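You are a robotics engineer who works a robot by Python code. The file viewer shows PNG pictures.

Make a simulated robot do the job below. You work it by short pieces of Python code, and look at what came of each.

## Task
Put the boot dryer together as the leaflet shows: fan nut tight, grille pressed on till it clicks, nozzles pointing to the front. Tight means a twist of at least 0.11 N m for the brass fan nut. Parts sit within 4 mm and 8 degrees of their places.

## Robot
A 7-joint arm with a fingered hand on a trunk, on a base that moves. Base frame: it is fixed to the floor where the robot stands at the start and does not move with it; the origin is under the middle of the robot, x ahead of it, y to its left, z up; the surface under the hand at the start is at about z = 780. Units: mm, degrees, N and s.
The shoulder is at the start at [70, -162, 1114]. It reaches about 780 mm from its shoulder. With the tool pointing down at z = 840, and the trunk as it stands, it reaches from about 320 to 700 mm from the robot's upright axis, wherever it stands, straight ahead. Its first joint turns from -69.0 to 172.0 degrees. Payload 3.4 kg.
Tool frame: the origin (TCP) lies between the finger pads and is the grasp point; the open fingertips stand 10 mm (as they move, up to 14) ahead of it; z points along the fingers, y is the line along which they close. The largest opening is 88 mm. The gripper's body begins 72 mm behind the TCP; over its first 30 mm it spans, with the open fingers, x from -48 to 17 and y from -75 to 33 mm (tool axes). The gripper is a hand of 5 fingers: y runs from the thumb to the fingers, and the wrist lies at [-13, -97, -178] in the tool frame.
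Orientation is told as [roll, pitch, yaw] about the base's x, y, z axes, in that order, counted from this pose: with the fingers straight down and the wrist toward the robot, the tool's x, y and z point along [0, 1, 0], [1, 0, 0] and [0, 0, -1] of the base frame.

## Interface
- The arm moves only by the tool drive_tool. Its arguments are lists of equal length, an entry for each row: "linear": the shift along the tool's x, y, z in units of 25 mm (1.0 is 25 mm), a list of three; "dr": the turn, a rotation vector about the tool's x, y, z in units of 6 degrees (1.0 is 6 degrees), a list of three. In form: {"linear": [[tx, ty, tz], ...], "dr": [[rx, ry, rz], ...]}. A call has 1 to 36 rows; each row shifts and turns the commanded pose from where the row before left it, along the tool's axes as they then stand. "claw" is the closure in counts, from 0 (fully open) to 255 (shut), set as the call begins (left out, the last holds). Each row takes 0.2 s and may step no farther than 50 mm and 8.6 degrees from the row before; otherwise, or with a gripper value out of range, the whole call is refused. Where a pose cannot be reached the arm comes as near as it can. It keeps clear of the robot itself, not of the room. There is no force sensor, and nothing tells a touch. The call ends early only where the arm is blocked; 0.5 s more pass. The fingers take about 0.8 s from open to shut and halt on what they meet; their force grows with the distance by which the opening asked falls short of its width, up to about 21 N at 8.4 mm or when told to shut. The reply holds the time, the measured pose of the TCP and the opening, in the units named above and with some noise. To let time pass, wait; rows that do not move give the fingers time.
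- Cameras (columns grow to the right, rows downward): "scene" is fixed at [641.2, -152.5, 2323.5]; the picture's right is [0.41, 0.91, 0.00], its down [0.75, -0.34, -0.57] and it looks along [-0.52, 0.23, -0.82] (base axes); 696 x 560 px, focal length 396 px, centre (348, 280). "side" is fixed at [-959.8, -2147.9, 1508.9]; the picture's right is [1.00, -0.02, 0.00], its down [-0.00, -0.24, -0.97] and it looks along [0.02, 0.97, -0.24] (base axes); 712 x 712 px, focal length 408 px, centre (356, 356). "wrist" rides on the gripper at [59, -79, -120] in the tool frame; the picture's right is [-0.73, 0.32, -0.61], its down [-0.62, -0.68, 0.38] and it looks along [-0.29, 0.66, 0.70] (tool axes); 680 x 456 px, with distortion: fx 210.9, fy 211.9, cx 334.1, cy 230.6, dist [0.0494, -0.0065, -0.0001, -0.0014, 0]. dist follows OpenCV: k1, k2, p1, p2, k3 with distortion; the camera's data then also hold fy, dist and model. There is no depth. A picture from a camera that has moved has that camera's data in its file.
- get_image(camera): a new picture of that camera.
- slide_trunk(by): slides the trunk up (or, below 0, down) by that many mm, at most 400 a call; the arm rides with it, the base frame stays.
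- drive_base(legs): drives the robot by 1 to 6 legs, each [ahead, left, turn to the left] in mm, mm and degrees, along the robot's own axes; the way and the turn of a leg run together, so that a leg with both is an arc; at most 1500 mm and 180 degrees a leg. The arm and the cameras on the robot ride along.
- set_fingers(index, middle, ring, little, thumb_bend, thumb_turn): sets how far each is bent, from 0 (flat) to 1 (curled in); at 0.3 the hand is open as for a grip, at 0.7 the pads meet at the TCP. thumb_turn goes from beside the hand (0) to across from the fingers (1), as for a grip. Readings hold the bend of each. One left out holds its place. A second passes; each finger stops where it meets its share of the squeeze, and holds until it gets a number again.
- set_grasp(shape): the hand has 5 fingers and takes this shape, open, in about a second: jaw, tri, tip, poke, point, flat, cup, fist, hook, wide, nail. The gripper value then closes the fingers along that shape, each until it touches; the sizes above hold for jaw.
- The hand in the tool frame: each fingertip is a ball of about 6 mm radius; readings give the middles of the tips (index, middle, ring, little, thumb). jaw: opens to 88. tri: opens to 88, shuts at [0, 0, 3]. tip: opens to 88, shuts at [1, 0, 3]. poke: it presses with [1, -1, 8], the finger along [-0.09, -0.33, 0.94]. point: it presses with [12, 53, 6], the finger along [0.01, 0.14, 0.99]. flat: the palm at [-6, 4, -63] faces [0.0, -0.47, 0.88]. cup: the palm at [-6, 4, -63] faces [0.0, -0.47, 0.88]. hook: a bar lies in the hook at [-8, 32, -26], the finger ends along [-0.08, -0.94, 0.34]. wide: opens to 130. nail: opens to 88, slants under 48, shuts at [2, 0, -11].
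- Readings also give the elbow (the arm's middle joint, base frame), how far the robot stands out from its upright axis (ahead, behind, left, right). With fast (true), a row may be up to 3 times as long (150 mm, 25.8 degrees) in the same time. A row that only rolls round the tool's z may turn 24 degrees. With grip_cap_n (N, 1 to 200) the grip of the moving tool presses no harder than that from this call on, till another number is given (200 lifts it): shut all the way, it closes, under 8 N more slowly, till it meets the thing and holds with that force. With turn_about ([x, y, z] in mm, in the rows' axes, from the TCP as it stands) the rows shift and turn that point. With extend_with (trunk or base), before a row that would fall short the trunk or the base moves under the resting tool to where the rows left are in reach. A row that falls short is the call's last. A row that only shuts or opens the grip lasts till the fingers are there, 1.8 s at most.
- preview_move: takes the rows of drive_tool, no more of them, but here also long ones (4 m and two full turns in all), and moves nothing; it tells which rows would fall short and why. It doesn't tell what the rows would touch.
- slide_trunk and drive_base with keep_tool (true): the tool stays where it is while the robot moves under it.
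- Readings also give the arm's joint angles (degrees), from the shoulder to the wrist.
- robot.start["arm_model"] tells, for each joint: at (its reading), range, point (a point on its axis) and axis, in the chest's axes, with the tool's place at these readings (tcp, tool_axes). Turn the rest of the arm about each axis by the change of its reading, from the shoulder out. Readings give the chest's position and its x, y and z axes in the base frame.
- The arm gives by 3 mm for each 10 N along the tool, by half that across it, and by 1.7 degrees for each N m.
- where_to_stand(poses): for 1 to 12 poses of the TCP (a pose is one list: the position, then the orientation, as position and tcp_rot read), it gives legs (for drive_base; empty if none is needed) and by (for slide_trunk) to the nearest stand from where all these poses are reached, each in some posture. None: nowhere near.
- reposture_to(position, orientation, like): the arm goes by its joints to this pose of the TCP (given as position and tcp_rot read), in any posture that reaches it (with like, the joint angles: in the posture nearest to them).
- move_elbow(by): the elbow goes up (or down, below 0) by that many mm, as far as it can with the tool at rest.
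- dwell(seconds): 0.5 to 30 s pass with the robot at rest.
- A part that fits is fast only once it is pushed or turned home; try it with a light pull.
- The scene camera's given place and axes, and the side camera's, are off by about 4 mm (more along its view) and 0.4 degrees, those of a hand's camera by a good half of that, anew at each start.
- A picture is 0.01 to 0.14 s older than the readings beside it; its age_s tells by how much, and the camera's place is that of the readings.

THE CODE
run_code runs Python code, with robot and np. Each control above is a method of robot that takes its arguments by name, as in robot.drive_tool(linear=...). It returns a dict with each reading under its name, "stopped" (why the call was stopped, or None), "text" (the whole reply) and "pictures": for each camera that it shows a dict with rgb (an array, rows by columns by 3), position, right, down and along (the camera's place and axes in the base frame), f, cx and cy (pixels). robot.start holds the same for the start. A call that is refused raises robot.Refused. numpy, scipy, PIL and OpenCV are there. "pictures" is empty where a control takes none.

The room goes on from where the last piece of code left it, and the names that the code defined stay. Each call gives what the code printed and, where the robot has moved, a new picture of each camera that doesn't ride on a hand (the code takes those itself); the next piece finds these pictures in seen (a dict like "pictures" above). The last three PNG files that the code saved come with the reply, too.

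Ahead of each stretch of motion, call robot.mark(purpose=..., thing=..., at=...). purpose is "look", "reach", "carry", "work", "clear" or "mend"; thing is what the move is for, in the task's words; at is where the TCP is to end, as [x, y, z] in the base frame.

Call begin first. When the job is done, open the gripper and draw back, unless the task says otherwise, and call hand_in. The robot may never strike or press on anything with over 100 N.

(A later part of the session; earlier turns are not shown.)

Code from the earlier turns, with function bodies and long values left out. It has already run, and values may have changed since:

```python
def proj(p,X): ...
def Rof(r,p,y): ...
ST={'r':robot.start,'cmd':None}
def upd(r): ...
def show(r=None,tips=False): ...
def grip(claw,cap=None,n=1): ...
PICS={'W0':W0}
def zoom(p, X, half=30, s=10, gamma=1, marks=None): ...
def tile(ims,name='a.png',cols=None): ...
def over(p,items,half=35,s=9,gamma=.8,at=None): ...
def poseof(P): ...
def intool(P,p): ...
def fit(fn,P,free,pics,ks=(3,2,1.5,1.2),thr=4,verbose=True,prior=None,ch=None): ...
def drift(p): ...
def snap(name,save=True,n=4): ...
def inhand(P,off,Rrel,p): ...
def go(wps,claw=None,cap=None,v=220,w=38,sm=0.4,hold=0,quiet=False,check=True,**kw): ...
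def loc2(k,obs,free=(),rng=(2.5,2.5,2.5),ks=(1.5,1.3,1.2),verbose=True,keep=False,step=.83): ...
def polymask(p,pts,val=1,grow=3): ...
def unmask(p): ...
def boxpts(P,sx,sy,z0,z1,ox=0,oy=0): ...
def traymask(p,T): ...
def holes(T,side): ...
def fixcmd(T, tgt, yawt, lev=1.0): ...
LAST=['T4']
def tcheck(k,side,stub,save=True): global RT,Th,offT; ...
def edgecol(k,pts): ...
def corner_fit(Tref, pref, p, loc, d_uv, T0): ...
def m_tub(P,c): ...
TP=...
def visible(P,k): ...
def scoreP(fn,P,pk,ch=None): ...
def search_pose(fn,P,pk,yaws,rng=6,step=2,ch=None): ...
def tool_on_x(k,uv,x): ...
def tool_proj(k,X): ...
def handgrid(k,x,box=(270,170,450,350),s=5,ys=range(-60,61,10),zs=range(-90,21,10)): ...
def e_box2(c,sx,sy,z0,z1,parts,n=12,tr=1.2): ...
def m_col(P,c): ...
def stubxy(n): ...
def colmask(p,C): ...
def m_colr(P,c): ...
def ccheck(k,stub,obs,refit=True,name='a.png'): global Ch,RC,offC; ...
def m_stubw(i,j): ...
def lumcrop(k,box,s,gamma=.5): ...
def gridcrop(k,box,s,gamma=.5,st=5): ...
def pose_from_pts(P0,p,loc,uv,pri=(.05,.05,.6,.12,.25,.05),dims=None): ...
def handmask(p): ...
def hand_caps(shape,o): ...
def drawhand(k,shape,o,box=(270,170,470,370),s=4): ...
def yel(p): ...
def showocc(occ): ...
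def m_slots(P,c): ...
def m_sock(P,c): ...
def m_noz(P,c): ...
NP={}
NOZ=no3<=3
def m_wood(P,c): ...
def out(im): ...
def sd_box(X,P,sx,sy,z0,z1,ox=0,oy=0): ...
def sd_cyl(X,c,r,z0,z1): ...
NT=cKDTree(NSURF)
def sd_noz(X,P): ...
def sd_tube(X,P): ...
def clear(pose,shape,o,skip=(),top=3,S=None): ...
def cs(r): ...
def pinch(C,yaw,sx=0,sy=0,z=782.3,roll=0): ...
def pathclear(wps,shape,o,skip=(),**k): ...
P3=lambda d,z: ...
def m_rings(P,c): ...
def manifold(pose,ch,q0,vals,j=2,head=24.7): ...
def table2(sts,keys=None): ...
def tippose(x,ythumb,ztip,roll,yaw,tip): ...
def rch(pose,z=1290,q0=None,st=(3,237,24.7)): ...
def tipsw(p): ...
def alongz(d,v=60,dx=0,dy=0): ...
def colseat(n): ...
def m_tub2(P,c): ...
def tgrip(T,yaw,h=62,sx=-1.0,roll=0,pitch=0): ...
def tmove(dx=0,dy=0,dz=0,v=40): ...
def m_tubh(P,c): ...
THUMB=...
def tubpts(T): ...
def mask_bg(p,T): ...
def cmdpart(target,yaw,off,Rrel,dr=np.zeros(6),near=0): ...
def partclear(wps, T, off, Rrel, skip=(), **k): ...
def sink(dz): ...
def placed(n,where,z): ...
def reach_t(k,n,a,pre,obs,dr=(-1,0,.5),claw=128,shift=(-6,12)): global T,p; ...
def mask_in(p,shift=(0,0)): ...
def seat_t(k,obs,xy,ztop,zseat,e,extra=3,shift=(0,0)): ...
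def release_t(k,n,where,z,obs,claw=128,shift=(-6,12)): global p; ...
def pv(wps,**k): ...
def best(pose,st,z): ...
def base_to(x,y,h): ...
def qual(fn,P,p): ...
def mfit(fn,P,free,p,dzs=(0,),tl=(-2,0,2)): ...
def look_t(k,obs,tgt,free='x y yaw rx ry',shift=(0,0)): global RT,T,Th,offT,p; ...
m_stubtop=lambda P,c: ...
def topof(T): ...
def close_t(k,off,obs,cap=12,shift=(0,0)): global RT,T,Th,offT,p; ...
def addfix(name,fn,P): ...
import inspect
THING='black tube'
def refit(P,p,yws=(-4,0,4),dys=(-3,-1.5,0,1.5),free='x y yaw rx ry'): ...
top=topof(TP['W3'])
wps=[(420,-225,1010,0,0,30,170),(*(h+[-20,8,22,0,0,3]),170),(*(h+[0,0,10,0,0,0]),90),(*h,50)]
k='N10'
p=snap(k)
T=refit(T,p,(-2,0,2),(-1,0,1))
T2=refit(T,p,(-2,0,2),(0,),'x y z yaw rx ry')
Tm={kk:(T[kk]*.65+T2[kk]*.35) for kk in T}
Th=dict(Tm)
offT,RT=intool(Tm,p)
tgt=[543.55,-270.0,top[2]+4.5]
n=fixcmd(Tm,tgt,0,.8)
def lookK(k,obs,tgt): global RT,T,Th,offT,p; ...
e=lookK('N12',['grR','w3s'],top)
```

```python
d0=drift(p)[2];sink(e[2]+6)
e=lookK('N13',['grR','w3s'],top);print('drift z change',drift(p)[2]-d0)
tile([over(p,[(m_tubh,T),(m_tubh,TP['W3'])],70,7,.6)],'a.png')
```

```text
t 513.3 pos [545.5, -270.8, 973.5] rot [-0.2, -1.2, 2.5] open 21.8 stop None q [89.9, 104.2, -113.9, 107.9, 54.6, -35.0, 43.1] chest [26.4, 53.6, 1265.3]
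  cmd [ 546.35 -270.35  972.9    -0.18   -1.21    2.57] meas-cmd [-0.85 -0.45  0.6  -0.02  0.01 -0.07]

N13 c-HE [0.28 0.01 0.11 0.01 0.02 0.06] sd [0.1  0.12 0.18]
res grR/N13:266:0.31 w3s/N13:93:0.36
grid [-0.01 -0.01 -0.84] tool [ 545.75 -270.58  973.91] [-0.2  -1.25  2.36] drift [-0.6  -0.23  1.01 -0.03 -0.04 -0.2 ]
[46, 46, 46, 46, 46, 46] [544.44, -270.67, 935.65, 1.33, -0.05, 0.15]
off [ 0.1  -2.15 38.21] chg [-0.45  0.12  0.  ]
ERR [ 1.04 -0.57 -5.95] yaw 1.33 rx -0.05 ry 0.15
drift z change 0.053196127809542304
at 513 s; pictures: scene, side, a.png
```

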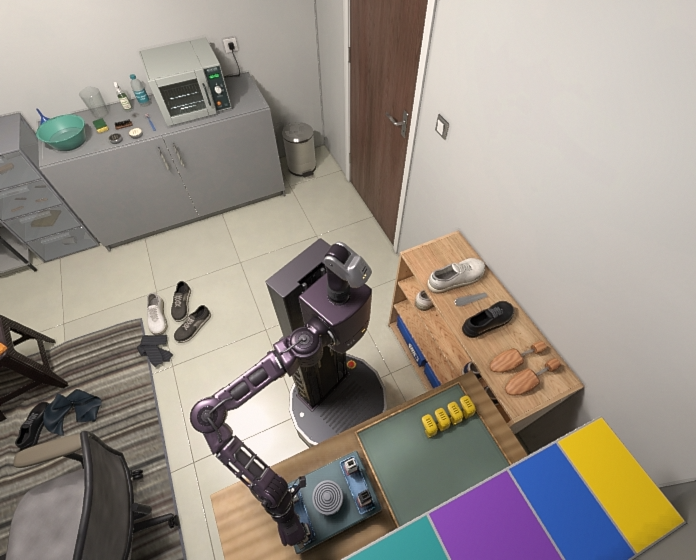

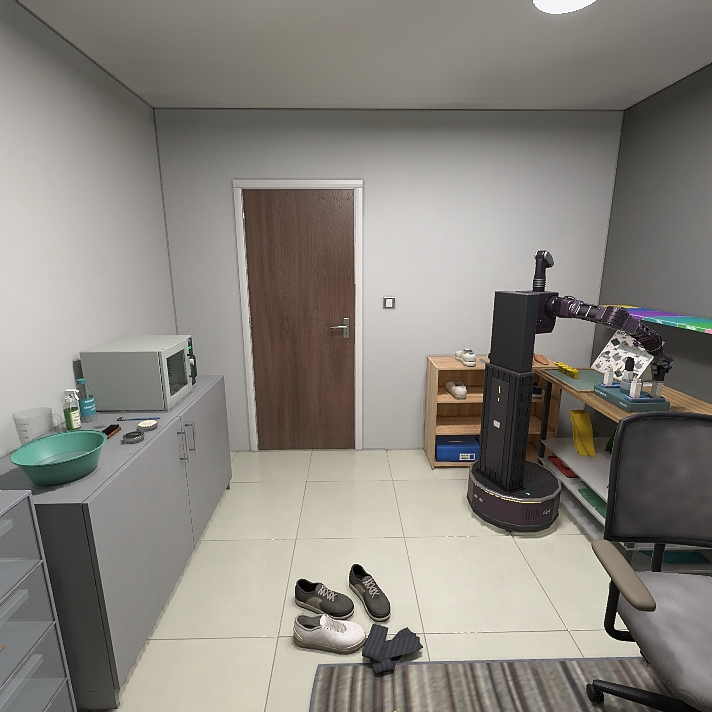

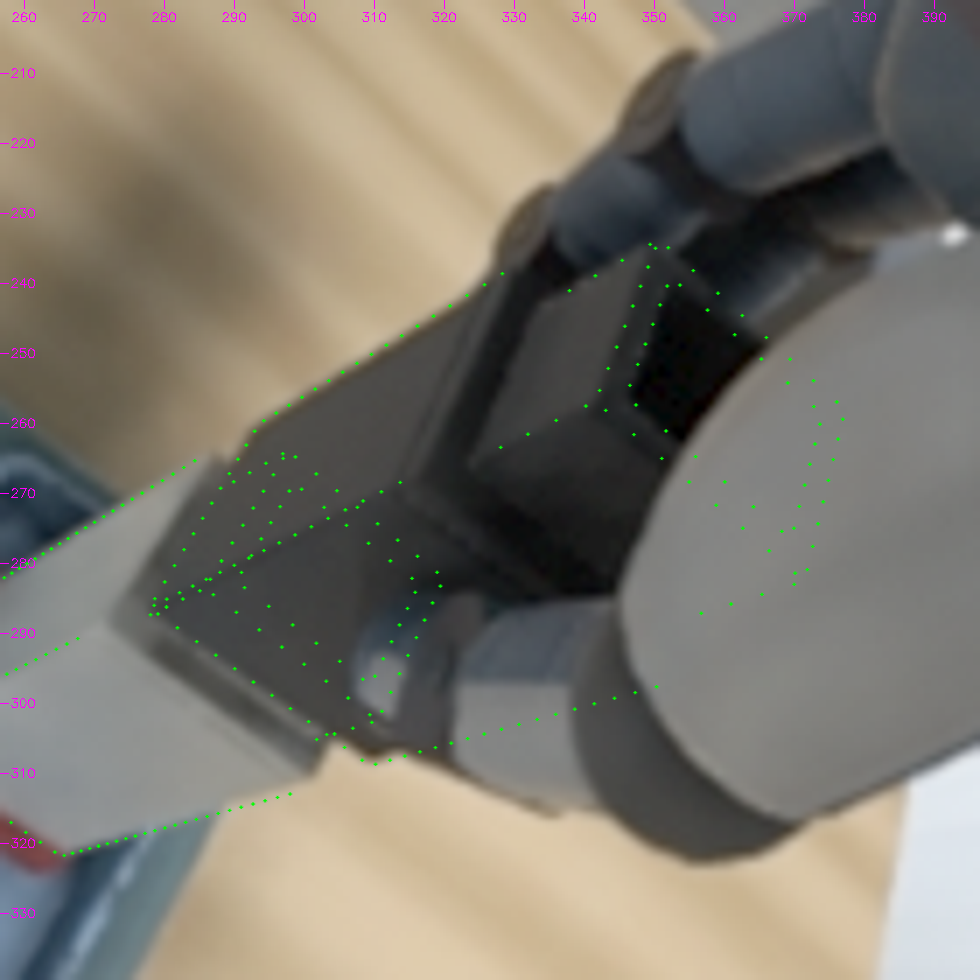

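```python
zs=TP['W3']['z']+73.5
robot.mark(purpose='work',thing=THING,at=[float(v) for v in ST['cmd'][:3]-[0,0,14.5]])
sink(T['z']-zs+3)
e=lookK('N14',['grR','w3s'],[*top[:2],zs]);print('drift z change',drift(p)[2]-d0)
Tz=refit({**T,'z':zs},p,(-1.5,0,1.5),(0,),'x y yaw rx ry')
tile([over(p,[(m_tubh,Tz)],60,7,.6),zoom(p,[280,288],35,12,.6,[])],'a.png')
```

```text
t 514.2 pos [546.7, -269.3, 962.2] rot [-0.1, -1.4, 2.5] open 22.7 stop None q [89.7, 104.3, -113.3, 108.0, 54.9, -35.2, 42.9] chest [23.8, 53.5, 1252.6]
  cmd [ 546.35 -270.35  958.24   -0.18   -1.21    2.57] meas-cmd [ 0.35  1.05  3.96  0.08 -0.19 -0.07]

N14 c-HE [-0.18 -1.27  0.2   0.03 -0.01  0.12] sd [0.09 0.11 0.17]
res grR/N14:260:0.29 w3s/N14:89:0.31
grid [ 0.82 -0.01  0.82] tool [ 545.54 -269.72  962.86] [-0.2  -1.41  2.33] drift [-0.81  0.63  4.62 -0.02 -0.2  -0.23]
[55, 55, 55, 55, 55, 55] [543.85, -270.01, 924.6, 1.61, 0.36, 1.32]
off [-0.09 -2.64 38.2 ] chg [-0.19 -0.49 -0.01]
ERR [0.45 0.09 0.6 ] yaw 1.61 rx 0.36 ry 1.32
drift z change 3.661494660424978
[55, 55, 55] [544.1, -270.15, 924.0, 1.72, 0.5, 1.65]
at 514 s; pictures: scene, side, a.png
```

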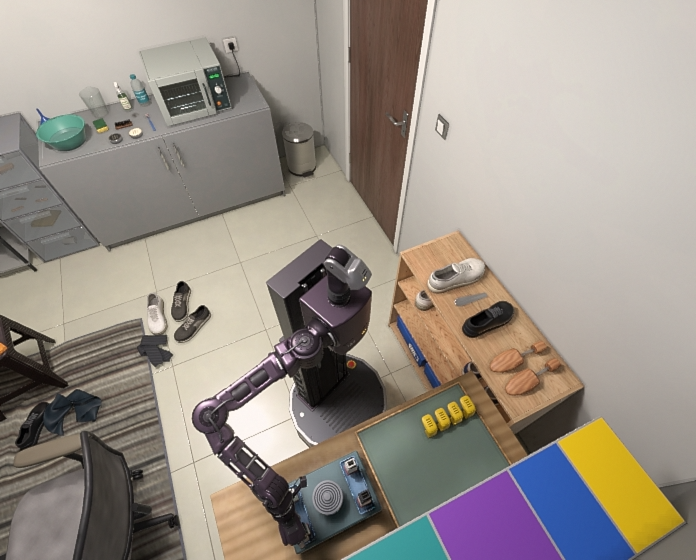

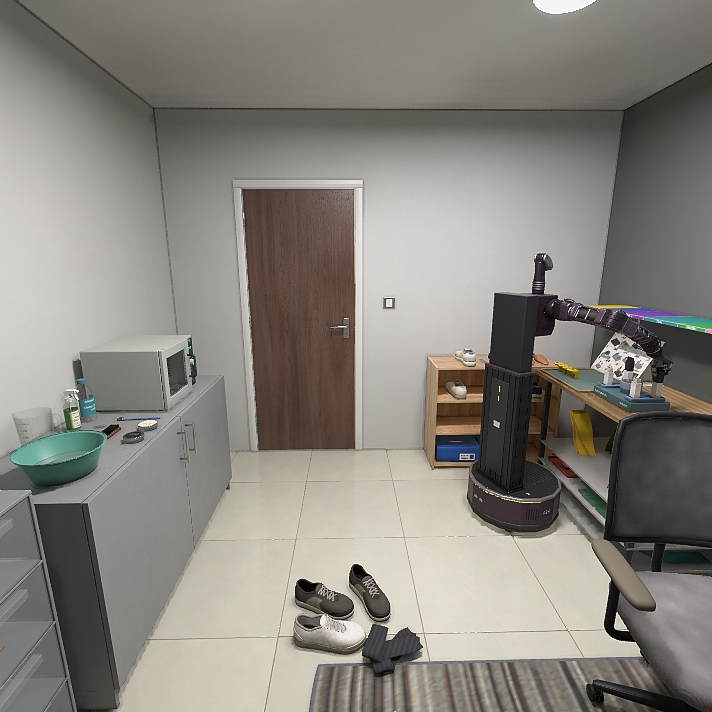

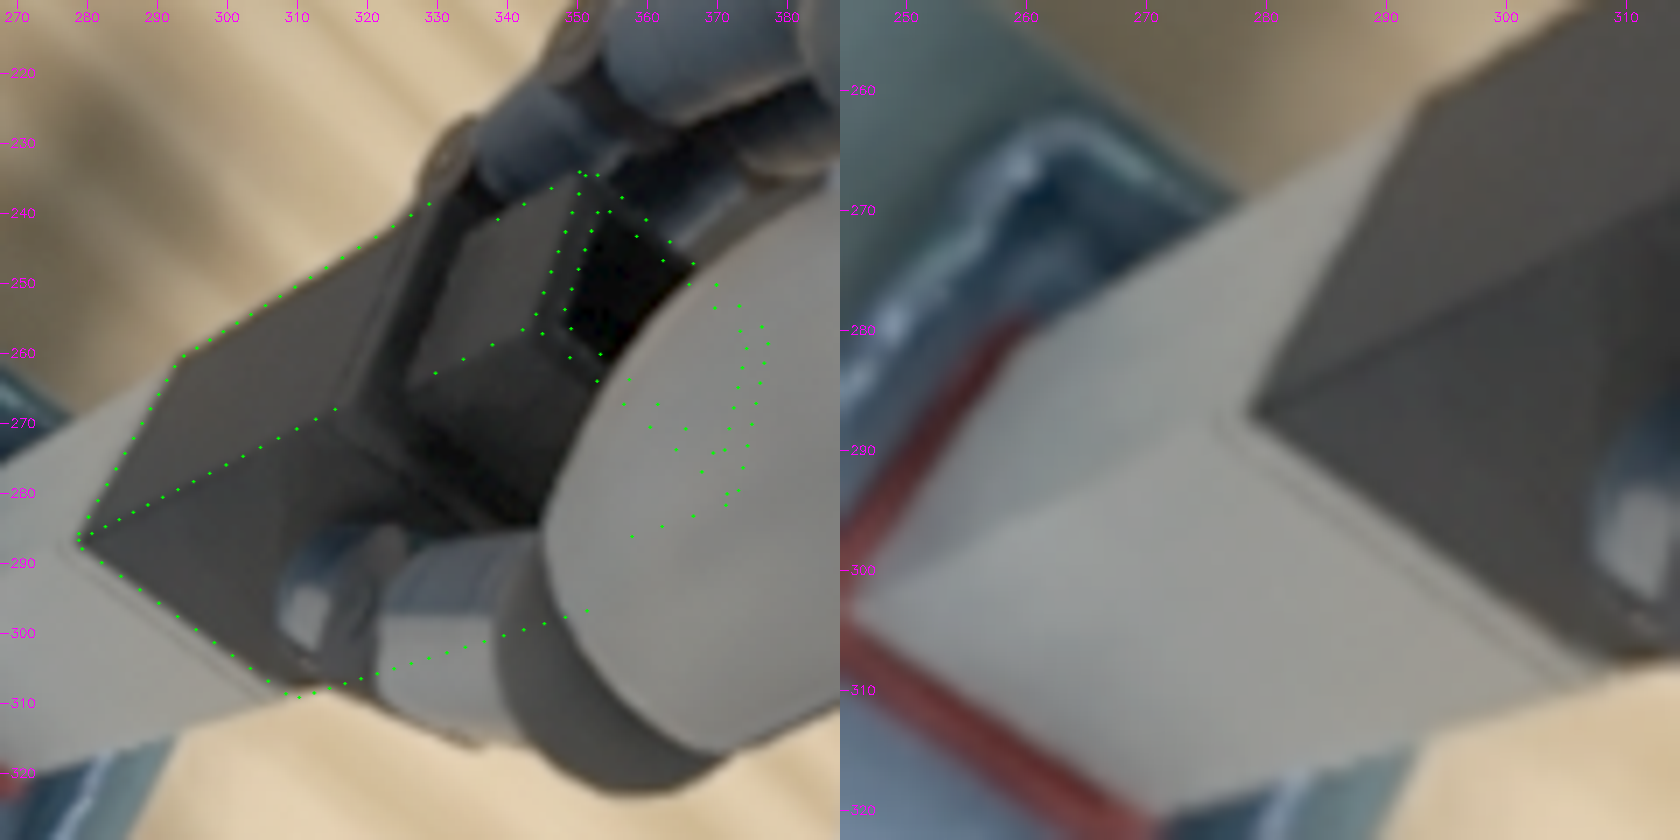

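```python
print(NP['N1'])
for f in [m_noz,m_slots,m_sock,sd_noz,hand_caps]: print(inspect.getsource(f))
print(type(NOZ), NOZ.keys() if isinstance(NOZ,dict) else np.shape(NOZ))
```

```text
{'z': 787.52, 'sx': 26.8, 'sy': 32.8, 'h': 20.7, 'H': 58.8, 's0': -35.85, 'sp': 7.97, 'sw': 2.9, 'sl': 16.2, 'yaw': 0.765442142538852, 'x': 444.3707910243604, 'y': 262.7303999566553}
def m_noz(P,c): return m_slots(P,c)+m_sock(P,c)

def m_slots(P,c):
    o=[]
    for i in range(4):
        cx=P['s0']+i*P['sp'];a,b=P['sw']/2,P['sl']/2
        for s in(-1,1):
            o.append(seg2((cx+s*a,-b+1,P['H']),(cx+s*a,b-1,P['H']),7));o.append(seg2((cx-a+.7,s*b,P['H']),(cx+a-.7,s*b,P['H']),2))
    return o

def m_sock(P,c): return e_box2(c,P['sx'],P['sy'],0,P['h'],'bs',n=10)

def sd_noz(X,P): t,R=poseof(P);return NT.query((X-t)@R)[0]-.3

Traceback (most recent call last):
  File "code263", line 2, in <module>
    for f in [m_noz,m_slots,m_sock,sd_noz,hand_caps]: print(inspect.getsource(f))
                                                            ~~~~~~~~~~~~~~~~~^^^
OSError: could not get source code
at 514 s; pictures: none, as the robot has not moved
```

```python
print(type(NOZ), np.shape(NOZ) if not isinstance(NOZ,dict) else NOZ.keys(), NT.data.shape, NT.data.min(0),NT.data.max(0))
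Dn=NT.data
for z in range(22,60,3):
    row=[]
    for x in range(-50,16,5):
        m=(abs(Dn[:,0]-x)<.8)&(abs(Dn[:,2]-z)<.8)
        row.append('%5.1f'%((Dn[m,1].max()-Dn[m,1].min())) if m.any() else '    .')
    print(z,''.join(row))
print('  ',''.join('%5d'%x for x in range(-50,16,5)))
# closest pictures of N1
L=[]
for kk,q in PICS.items():
    try:
        cpos=q['position'] if 'position' in q else None
        d=np.linalg.norm(np.array(cpos)-[430,262,830]);uv=proj(q,np.array([[428,262,825.]]))[0]
        if 30<uv[0]<420 and 30<uv[1]<420: L.append((round(d),kk,uv.round()))
    except Exception as ex: pass
L.sort(key=lambda a:a[0]);print(L[:14])
tile([zoom(PICS[kk],uv,45,5,.8,[]) for d,kk,uv in L[:8]],'a.png')
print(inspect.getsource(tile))
```

```text
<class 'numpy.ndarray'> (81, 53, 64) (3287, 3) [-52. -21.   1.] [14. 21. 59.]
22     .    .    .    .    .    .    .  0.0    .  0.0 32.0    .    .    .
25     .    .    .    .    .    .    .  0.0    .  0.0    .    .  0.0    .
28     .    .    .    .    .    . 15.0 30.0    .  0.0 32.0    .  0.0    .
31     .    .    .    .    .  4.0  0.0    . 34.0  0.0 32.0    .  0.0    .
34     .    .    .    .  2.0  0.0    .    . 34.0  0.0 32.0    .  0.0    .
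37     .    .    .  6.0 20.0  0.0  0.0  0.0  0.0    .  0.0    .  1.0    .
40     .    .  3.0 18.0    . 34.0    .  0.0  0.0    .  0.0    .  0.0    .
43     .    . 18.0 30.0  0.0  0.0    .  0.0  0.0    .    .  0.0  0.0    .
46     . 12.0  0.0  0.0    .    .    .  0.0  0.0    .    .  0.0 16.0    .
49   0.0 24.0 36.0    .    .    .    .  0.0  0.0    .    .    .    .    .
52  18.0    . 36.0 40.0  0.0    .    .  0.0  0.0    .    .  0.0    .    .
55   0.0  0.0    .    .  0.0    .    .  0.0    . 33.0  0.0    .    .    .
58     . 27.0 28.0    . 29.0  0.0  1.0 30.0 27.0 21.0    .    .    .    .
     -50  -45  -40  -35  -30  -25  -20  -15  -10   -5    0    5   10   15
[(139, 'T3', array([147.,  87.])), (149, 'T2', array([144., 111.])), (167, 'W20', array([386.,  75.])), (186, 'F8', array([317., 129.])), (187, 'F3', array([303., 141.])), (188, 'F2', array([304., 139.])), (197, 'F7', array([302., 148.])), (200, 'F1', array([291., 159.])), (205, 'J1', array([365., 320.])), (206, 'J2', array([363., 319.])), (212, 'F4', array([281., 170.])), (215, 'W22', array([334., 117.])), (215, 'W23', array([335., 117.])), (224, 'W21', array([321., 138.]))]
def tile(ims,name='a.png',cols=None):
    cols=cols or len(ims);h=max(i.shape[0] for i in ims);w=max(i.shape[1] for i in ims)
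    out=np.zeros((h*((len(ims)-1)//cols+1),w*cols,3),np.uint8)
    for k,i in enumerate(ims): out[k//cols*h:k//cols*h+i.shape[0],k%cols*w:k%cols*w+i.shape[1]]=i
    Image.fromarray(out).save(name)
at 514 s; pictures: none, as the robot has not moved
```

```python
idx=np.argwhere(NOZ);o0=Dn.min(0)-idx.min(0);print(o0)
print('  ',''.join('%4d'%x for x in range(-52,16,4)))
for z in range(58,18,-2):
    print(z,''.join('%4s'%(int(NOZ[int(x-o0[0]),:,int(z-o0[2])].sum()) or '.') for x in range(-52,16,4)))
tile([zoom(PICS[kk],uv,55,4,.8,[]) for d,kk,uv in [L[i] for i in (0,1,2,3,7,8,10,11)]],'a.png',4)
```

```text
[-60. -26.   1.]
    -52 -48 -44 -40 -36 -32 -28 -24 -20 -16 -12  -8  -4   0   4   8  12
58    .  19  29  29  31  31  33  33  31  31  31  25  21   .   .   .   .
56    7  31  35  35  37  35  37  37  37  37  35  33  31  27   .   .   .
54   17  33  37  39  39  41  41  41  39  39  39  37  35  33  27   .   .
52    9  29  35  37  41  41  43  43  41  41  39  39  37  35  31  13   .
50    .  21  33  37  39  41  43  43  41  41  41  39  37  35  33  23   .
48    .   9  29  37  39  41  41  41  41  41  41  41  39  37  35  25   .
46    .   .  19  33  37  39  41  41  41  41  41  41  39  37  35  29   .
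44    .   .   9  25  33  37  39  39  41  41  41  41  39  37  35  31   .
42    .   .   .  15  27  35  37  39  41  41  41  39  37  37  35  31   .
40    .   .   .   7  17  29  35  37  39  39  41  39  37  35  33  31   9
38    .   .   .   .   9  21  31  33  35  37  39  37  37  35  33  31  17
36    .   .   .   .   .  13  23  31  33  35  37  37  35  33  33  31  19
34    .   .   .   .   .   .  13  23  33  33  35  37  35  33  31  31  19
32    .   .   .   .   .   .   3  13  29  33  33  35  35  33  31  29  23
30    .   .   .   .   .   .   .   3  25  31  33  35  35  33  31  29  23
28    .   .   .   .   .   .   .   .  19  29  33  33  33  33  31  29  25
26    .   .   .   .   .   .   .   .   .  27  31  33  33  31  31  29  25
24    .   .   .   .   .   .   .   .   .  27  31  33  33  33  31  31  27
22    .   .   .   .   .   .   .   .   .  25  31  31  31  33  31  33  27
20    .   .   .   .   .   .   .   .   .  23  31  33  33  33  33  31  31
at 514 s; pictures: a.png
```

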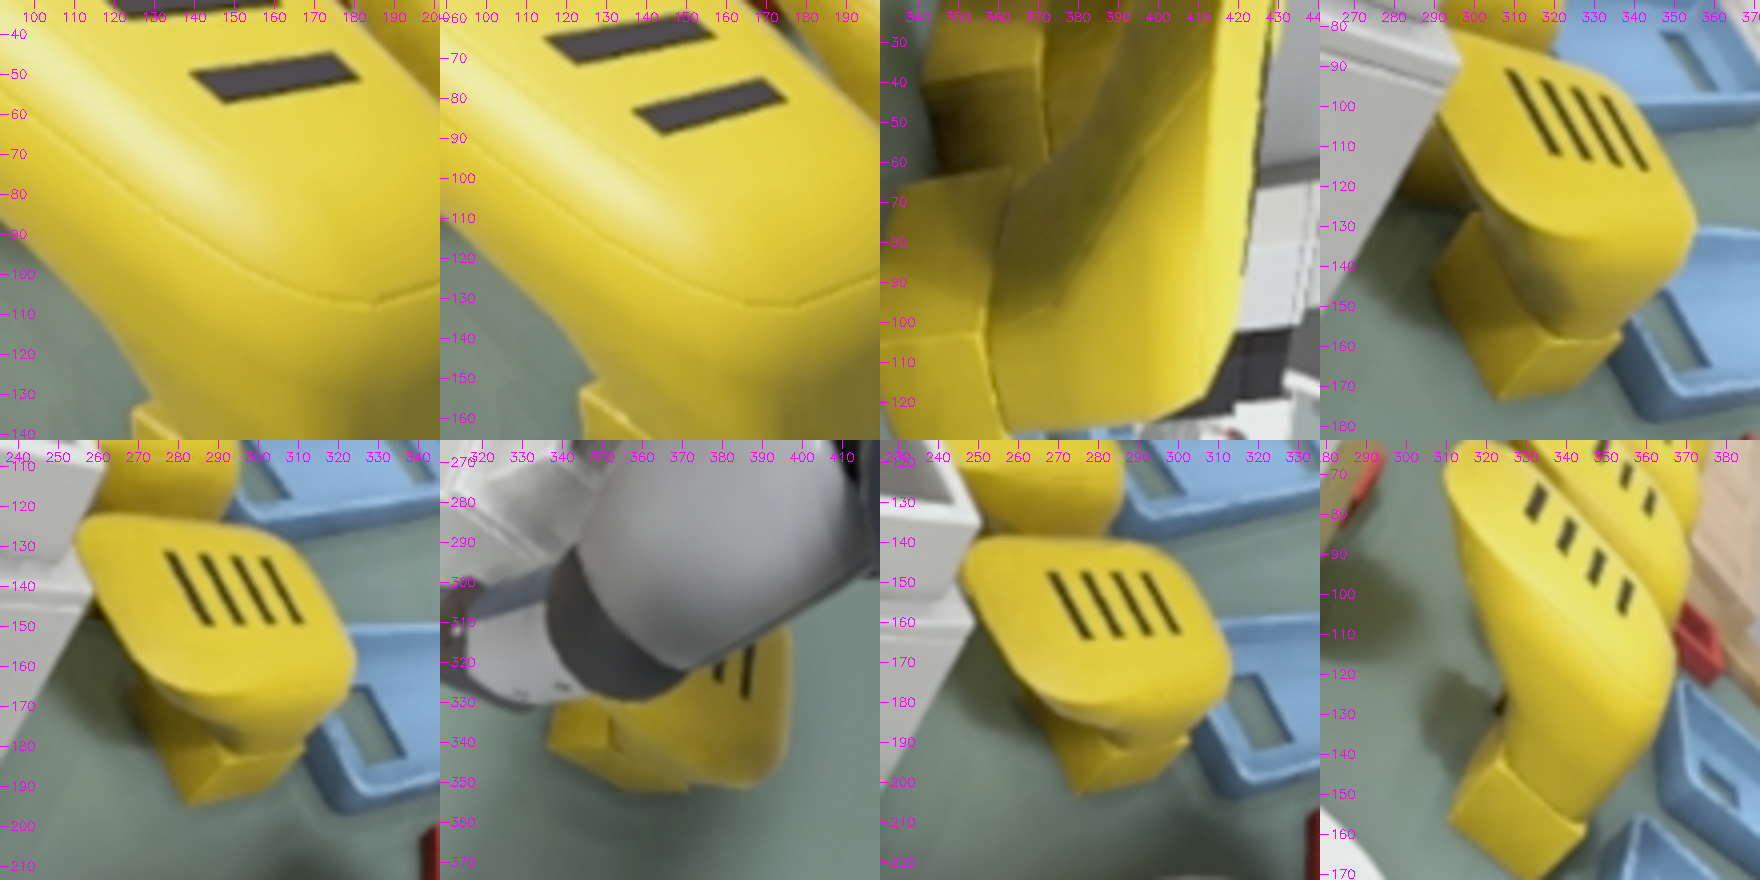

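```python
S_=hand_caps('tri',46);print(S_.shape);print(S_[(S_[:,2]>-32)&(S_[:,1]>10)&(S_[:,0]>0)].round(1))
def ngrip(P,h,cx=-13,dy=0,roll=0,yaw=None):
    t,R=poseof(P);yaw=P.get('yaw',0)+90 if yaw is None else yaw
    return np.r_[t+R@[cx,dy,h],roll,0,yaw]
for h in (46,48,50,52):
  for o in (44,48,52):
    for dy in (0,-2,-4):
        a=ngrip(NP['N1'],h,-13,dy)
        S1=hand_caps('tri',o);X=a[:3]+S1[:,:3]@Rof(*a[3:]).T;f=S1[:,1]>10
        # sweep from above
        dn=min((sd_noz(X+[0,0,u],NP['N2'])-S1[:,3]).min() for u in range(0,24,2))
        df=min((sd_noz(X+[0,0,u],NP['N1'])-S1[:,3])[f].min() for u in range(0,24,2))
        dt=min((sd_noz(X+[0,0,u],NP['N1'])-S1[:,3])[~f].min() for u in range(0,24,2))
        print(h,o,dy,'neigh %.1f own-fing %.1f own-other %.1f'%(dn,df,dt))
```

```text
(270, 4)
[[  6.   29.    3.3   6. ]
 [  5.8  30.6  -0.3   6.1]
 [  5.5  32.1  -3.9   6.2]
 [  5.2  33.7  -7.4   6.4]
 [  5.   35.2 -11.    6.5]
 [  5.   35.2 -11.    6.5]
 [  5.2  36.8 -14.8   6.7]
 [  5.4  38.3 -18.6   6.9]
 [  5.6  39.9 -22.4   7.1]
 [  5.8  41.4 -26.2   7.3]
 [  6.   43.  -30.    7.5]
 [  6.   43.  -30.    7.5]]
46 44 0 neigh -4.1 own-fing 0.7 own-other 1.2
46 44 -2 neigh -2.6 own-fing -1.3 own-other 3.2
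46 44 -4 neigh -0.9 own-fing -3.3 own-other 5.2
46 48 0 neigh -5.3 own-fing 2.7 own-other 3.2
46 48 -2 neigh -4.0 own-fing 0.7 own-other 5.2
46 48 -4 neigh -2.4 own-fing -1.3 own-other 7.1
46 52 0 neigh -6.2 own-fing 4.7 own-other 5.2
46 52 -2 neigh -5.2 own-fing 2.7 own-other 7.1
46 52 -4 neigh -3.8 own-fing 0.7 own-other 9.0
48 44 0 neigh -3.6 own-fing 0.7 own-other 1.2
48 44 -2 neigh -1.6 own-fing -1.3 own-other 3.2
48 44 -4 neigh 0.1 own-fing -3.3 own-other 5.2
48 48 0 neigh -5.3 own-fing 2.7 own-other 3.2
48 48 -2 neigh -3.4 own-fing 0.7 own-other 5.2
48 48 -4 neigh -1.5 own-fing -1.3 own-other 7.1
48 52 0 neigh -6.0 own-fing 4.7 own-other 5.2
48 52 -2 neigh -5.2 own-fing 2.7 own-other 7.1
48 52 -4 neigh -3.3 own-fing 0.7 own-other 9.0
50 44 0 neigh -2.6 own-fing 0.7 own-other 1.2
50 44 -2 neigh -0.9 own-fing -1.3 own-other 3.2
50 44 -4 neigh 0.8 own-fing -3.3 own-other 5.2
50 48 0 neigh -4.2 own-fing 2.7 own-other 3.2
50 48 -2 neigh -2.4 own-fing 0.7 own-other 5.2
50 48 -4 neigh -0.8 own-fing -1.3 own-other 7.1
50 52 0 neigh -5.5 own-fing 4.7 own-other 5.2
50 52 -2 neigh -4.1 own-fing 2.7 own-other 7.1
50 52 -4 neigh -2.3 own-fing 0.7 own-other 9.0
52 44 0 neigh -1.8 own-fing 0.7 own-other 1.2
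52 44 -2 neigh -0.1 own-fing -1.3 own-other 3.2
52 44 -4 neigh 1.8 own-fing -3.3 own-other 5.2
52 48 0 neigh -3.6 own-fing 2.7 own-other 3.2
52 48 -2 neigh -1.7 own-fing 0.7 own-other 5.2
52 48 -4 neigh 0.0 own-fing -1.3 own-other 7.1
52 52 0 neigh -5.2 own-fing 4.7 own-other 5.2
52 52 -2 neigh -3.5 own-fing 2.7 own-other 7.1
52 52 -4 neigh -1.7 own-fing 0.7 own-other 9.0
at 514 s; pictures: none, as the robot has not moved
```

```python
TP['K1'].update(x=544.0,y=-270.0,z=924.0,yaw=0,rx=0,ry=0)
st=tuple(ST['r']['robot x, y, heading']);print(st)
g1=ngrip(NP['N1'],49,-14,-2.5);g2=ngrip(NP['N2'],49,-14,-2.5);print(g1)
pFR=np.array([440-14,-269.7,924+49,0,0,90]);pRR=np.array([544-14,-270,978+49,0,0,90])
for cz in (1250,1290,1330,1370):
    print(cz,'N1',best(g1,st,cz),'| N2',best(g2,st,cz),'| FR',best(pFR+[0,0,25,0,0,0],st,cz),'| RR',best(pRR+[0,0,25,0,0,0],st,cz))
c=ST['cmd'].copy()
wps=[(*(c+[0,0,62,0,0,0]),110),(500,-200,1040,0,0,15,220),(440,-40,1030,0,0,50,240),(425,150,970,0,0,82,240),(*(g1+[0,0,60,0,0,0]),200),(*(g1+[0,0,32,0,0,0]),100)]
print(pv(wps));print(pv(wps+[(*g1,50)]));pathclear(wps,'tri',46)
```

```text
(27.6, 55.1, 22.3)
[430.41 260.04 836.52   0.     0.    90.77]
1250 N1     m42(3) q4  91 ez 1129 | N2     m39(3) q4  81 ez 1136 | FR     m24(6) q4  97 ez 1337 | RR     m 1(6) q4  73 ez 1276
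1290 N1     m42(3) q4  84 ez 1146 | N2     m37(2) q4  73 ez 1146 | FR     m29(6) q4  95 ez 1358 | RR     m 4(6) q4  72 ez 1294
1330 N1     m39(3) q4  75 ez 1167 | N2     m34(2) q4  63 ez 1151 | FR     m32(6) q4  91 ez 1374 | RR     m10(6) q4  70 ez 1331
1370 N1     m40(2) q4  64 ez 1176 | N2     m29(2) q4  49 ez 1155 | FR     m33(6) q4  86 ez 1381 | RR     m14(6) q4  65 ez 1357
every row is in reach
every row is in reach
  K1 2.8 hand@[-22.   7. -28.] pose [ 546. -270.  964.   -0.   -1.    3.]
  N1 16.0 hand@[ 6. 29.  3.] pose [430. 260. 869.   0.   0.  91.]
  K2 52.5 hand@[-9. 29.  3.] pose [ 462.  -98. 1034.    0.    0.   37.]
  W1 70.4 hand@[  0. -29.   2.] pose [ 437.    1. 1017.    0.    0.   57.]
at 514 s; pictures: scene, side
```

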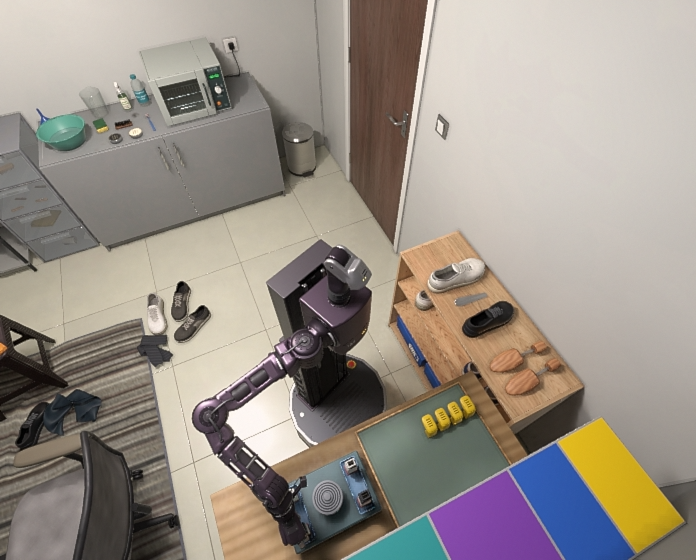

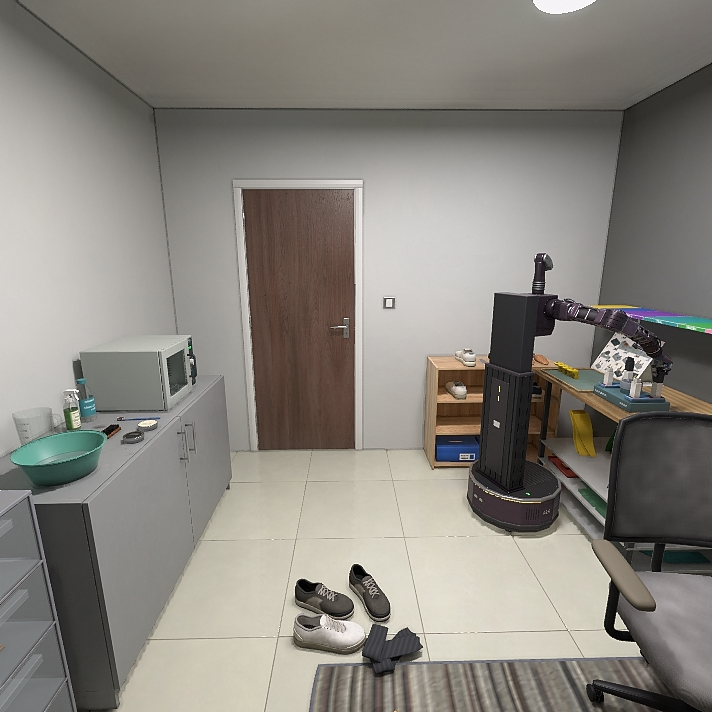

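```python
robot.mark(purpose='clear',thing=THING,at=[float(v) for v in ST['cmd'][:3]+[0,0,68]])
grip(122,n=2)
upd(robot.slide_trunk(by=68));ST['cmd'][2]+=68;show(tips=True)
k='N15';p=snap(k,False);p['gam']=.6
mask_in(p,(-6,12));loc2(k,['grR','w2s','w3s'])
Tq=refit(TP['K1'],p,(-2,0,2),(-1,0,1),'x y z yaw rx ry');print(topof(Tq))
Tq=refit(TP['K1'],p,(-2,0,2),(-1,0,1),'x y yaw rx ry');print(topof(Tq))
tile([over(p,[(m_tubh,Tq),(m_tubh,TP['W3'])],55,9,.6)],'a.png')
```

```text
t 515.7 pos [546.1, -270.1, 958.6] rot [-0.2, -1.2, 2.5] open 46.3 stop None q [89.7, 104.2, -113.8, 108.0, 54.4, -34.9, 43.4] chest [25.8, 52.3, 1251.8]
  cmd [ 546.35 -270.35  958.24   -0.18   -1.21    2.57] meas-cmd [-0.25  0.25  0.36 -0.02  0.01 -0.07]
  tips [[7.9, 28.5, 3.1], [-6.7, 28.6, 3.0], [-21.0, -6.2, -47.3], [-30.9, -5.7, -53.2], [-1.2, -29.9, 2.4]] bend [0.49, 0.49, 0.95, 0.97, 0.5, 1.0]
t 517.2 pos [546.6, -270.4, 1025.7] rot [-0.2, -1.2, 2.5] open 46.3 stop None q [93.0, 104.4, -116.7, 107.7, 54.3, -35.4, 42.7] chest [27.0, 52.7, 1321.3]
  cmd [ 546.35 -270.35 1026.24   -0.18   -1.21    2.57] meas-cmd [ 0.25 -0.05 -0.54 -0.02  0.01 -0.07]
  tips [[7.9, 28.5, 3.1], [-6.7, 28.6, 3.0], [-19.9, -5.7, -45.6], [-30.8, -6.8, -52.2], [-1.2, -29.9, 2.4]] bend [0.49, 0.49, 0.95, 0.96, 0.5, 1.0]

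N15 c-HE [ 0.6  -1.38  0.03  0.09 -0.03  0.19] sd [0.13 0.12 0.19]
res grR/N15:284:0.26 w2s/N15:124:0.72 w3s/N15:102:0.18
grid [ 1.65 -0.84 -0.01] tool [ 545.26 -270.38 1026.12] [-0.22 -1.17  2.25] drift [-1.09 -0.02 -0.13 -0.04  0.04 -0.32]
[72, 72, 72, 71, 71, 71] [544.34, -270.56, 922.38, 1.6, 0.44, 0.44]
[ 544.88 -271.1   993.37]
[66, 66, 66, 66, 66, 66] [543.89, -270.25, 924.0, 1.46, 0.19, 0.08]
[ 543.99 -270.49  995.  ]
at 517 s; pictures: scene, side, a.png
```

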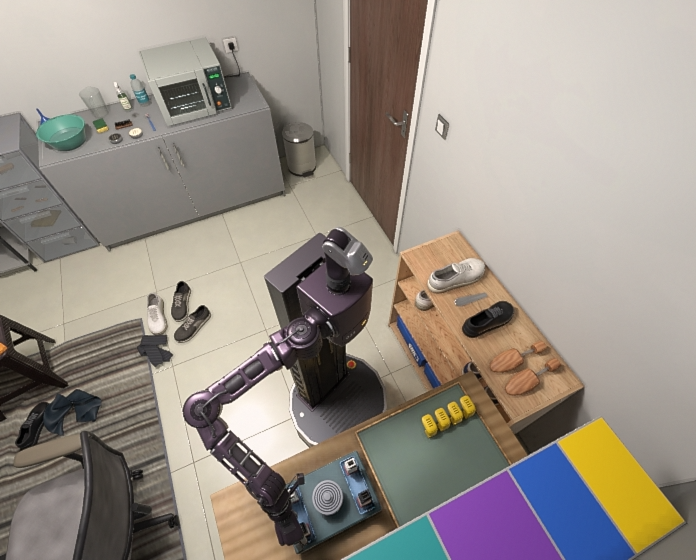

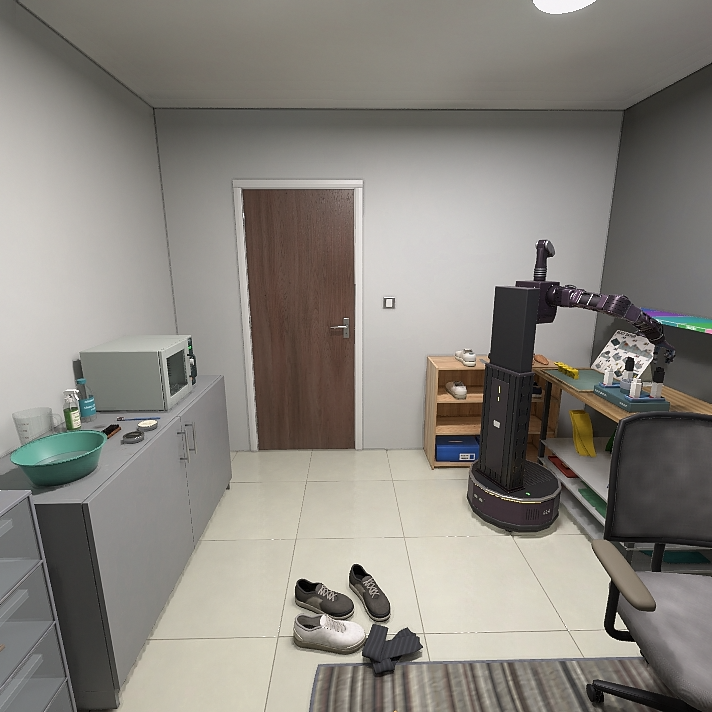

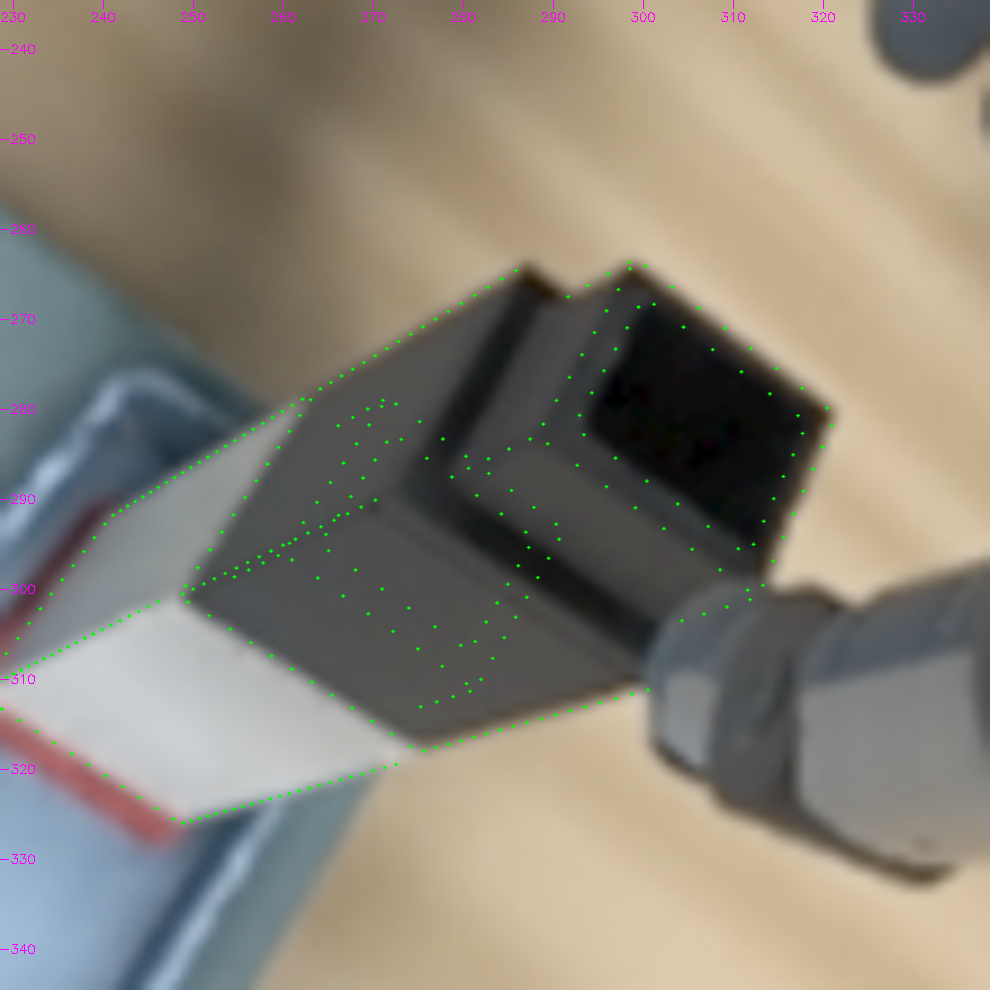

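```python
TP['K1'].update(x=543.9,y=-270.3,z=924.0,yaw=1.4,rx=0,ry=0);addfix('k1s',m_tubh,TP['K1']);addfix('k2s',m_tubh,TP['K2'])
THING='nozzle'
g=g1-np.r_[-1.0,-.8,0,0,0,0]
wps=[(500,-190,1045,0,0,17,220),(440,-40,1035,0,0,50,240),(425,150,970,0,0,82,240),(*(g+[0,0,60,0,0,0]),200),(*(g+[0,0,30,0,0,0]),100)]
print(pv(wps));print(pv(wps+[(*g,50)]));pathclear(wps,'tri',46)
robot.mark(purpose='reach',thing=THING,at=[float(v) for v in g[:3]])
go(wps,quiet=True);show(tips=True);print(ST['r']['elbow'])
k='O1';p=snap(k)
```

```text
every row is in reach
every row is in reach
  N1 14.8 hand@[ 6. 29.  3.] pose [431. 261. 867.   0.   0.  91.]
  K1 27.8 hand@[  0. -29.   2.] pose [ 545. -267. 1027.   -0.   -1.    3.]
  K2 54.8 hand@[-9. 29.  3.] pose [ 463.  -97. 1039.    0.    0.   38.]
  W1 74.1 hand@[  0. -29.   2.] pose [ 437.    3. 1020.    0.    0.   57.]
t 521.9 pos [430.5, 260.8, 866.3] rot [0.1, 0.0, 90.7] open 46.3 stop None q [73.2, 18.8, -124.8, 83.7, 55.4, -13.4, 24.4] chest [27.4, 54.9, 1320.8]
  cmd [431.41 260.84 866.52   0.     0.    90.77] meas-cmd [-0.91 -0.04 -0.22  0.1   0.   -0.07]
  tips [[7.9, 28.5, 3.1], [-6.7, 28.6, 3.0], [-19.9, -5.7, -45.6], [-30.8, -6.8, -52.2], [-0.2, -29.8, 1.6]] bend [0.49, 0.49, 0.95, 0.96, 0.5, 1.0]
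[438.7, -31.3, 1219.6]
at 522 s; pictures: scene, side, w.png
```

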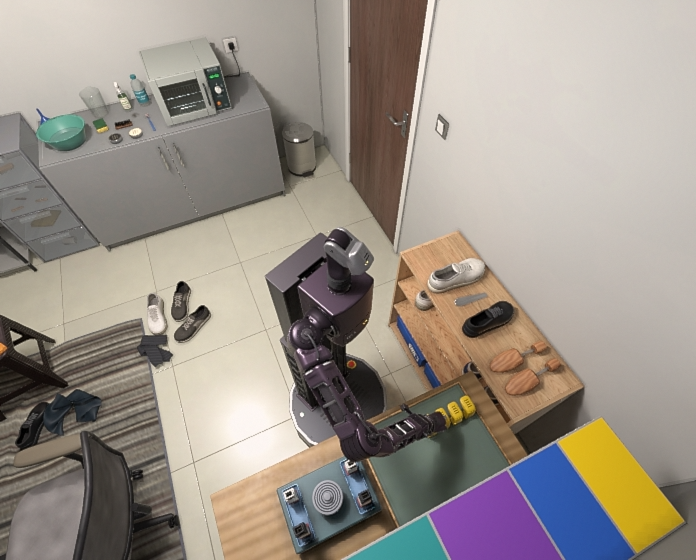

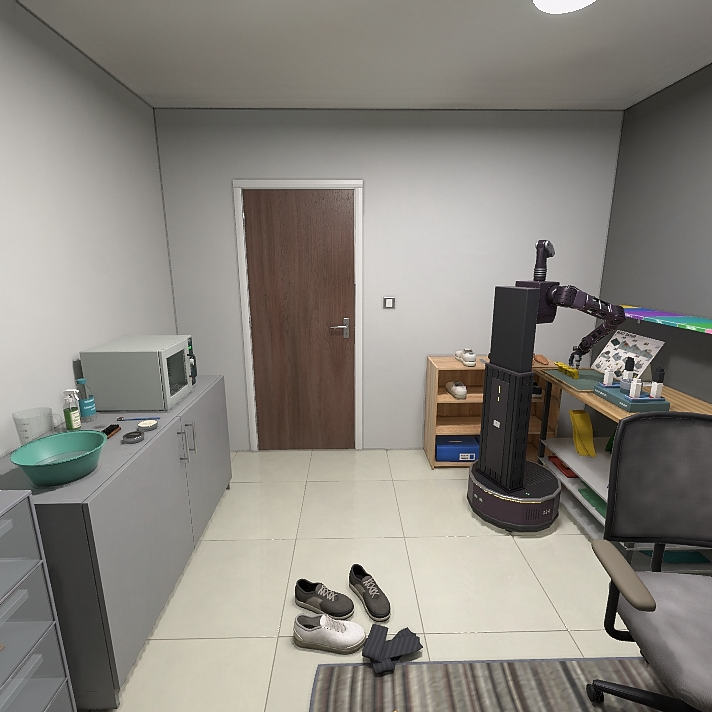

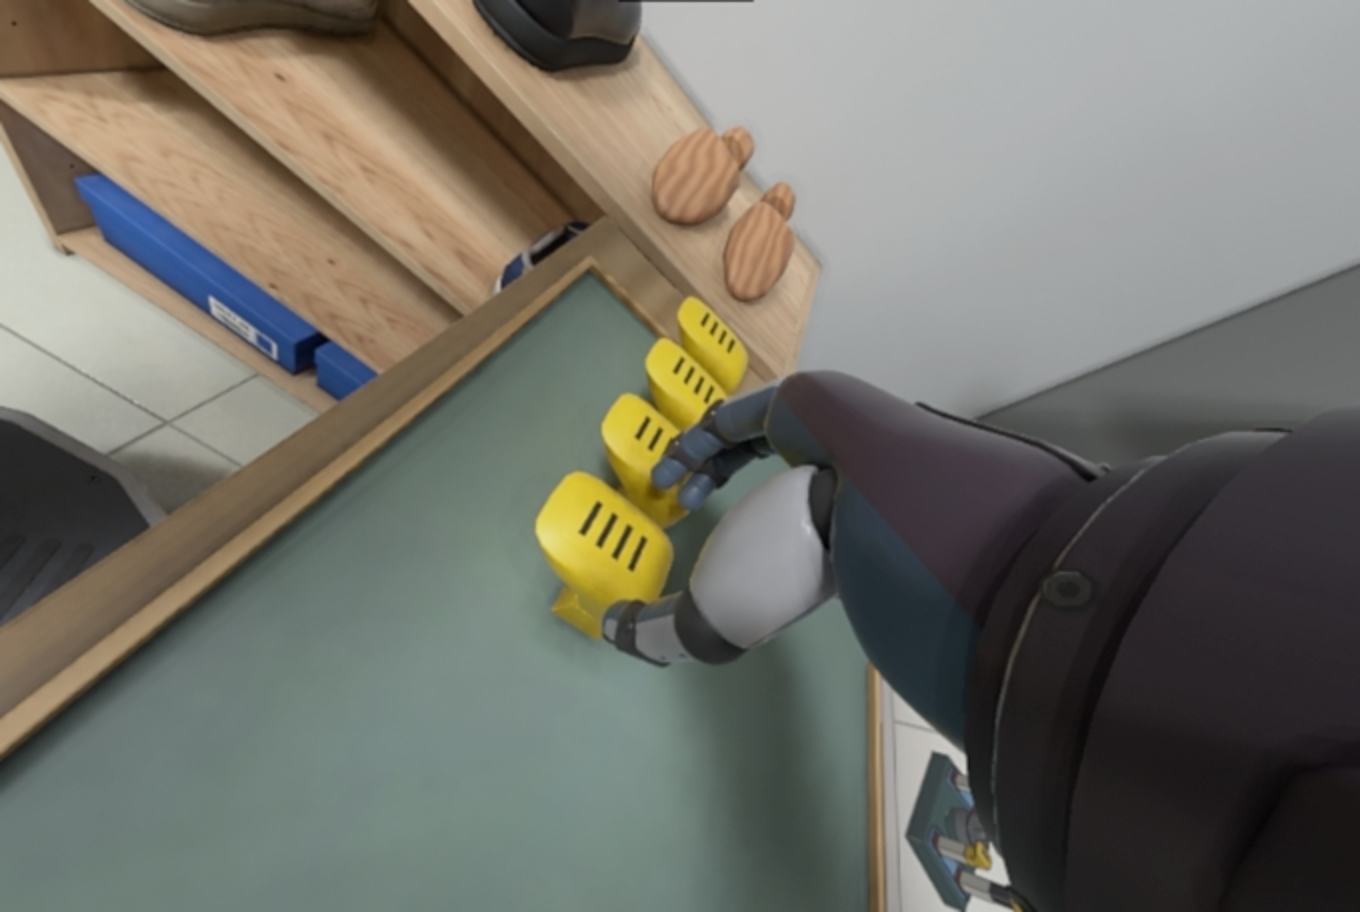

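```python
print(THUMB)
mask_in(p,(-6,12));polymask(p,np.array([[324,238],[340,215],[365,197],[400,185],[400,240],[345,258]]),1,1)
loc2('O1',['n1','n2','n3','n4'])
T=fit(m_noz,{**NP['N1'],'rx':0,'ry':0},'x y yaw',[p]);print(intool(T,p)[0])
tile([over(p,[(m_noz,T),(m_noz,NP['N2'])],70,7,.8)],'a.png')
```

```text
[[306.  292. ]
 [311.  286. ]
 [320.  283.5]
 [343.  283.5]
 [348.  272. ]
 [361.  251. ]
 [380.  236. ]
 [420.  236. ]
 [420.  340. ]
 [340.  322. ]
 [312.  308. ]
 [306.  300. ]]

O1 c-HE [ 0.66 -0.82  0.77 -0.    0.    0.04] sd [0.13 0.27 0.31]
res n1/O1:72:0.28 n2/O1:40:0.24 n3/O1:72:0.16 n4/O1:72:0.13
grid [ 0.82  1.65 -0.01] tool [429.44 259.99 866.02] [ 0.03 -0.13 90.56] drift [-1.97 -0.86 -0.5   0.03 -0.13 -0.2 ]
x=444.41(0.06) y=262.59(0.12) yaw=0.39(0.35) | n 95 res 0.27
[-15.04   2.28  78.5 ]
at 522 s; pictures: a.png
```

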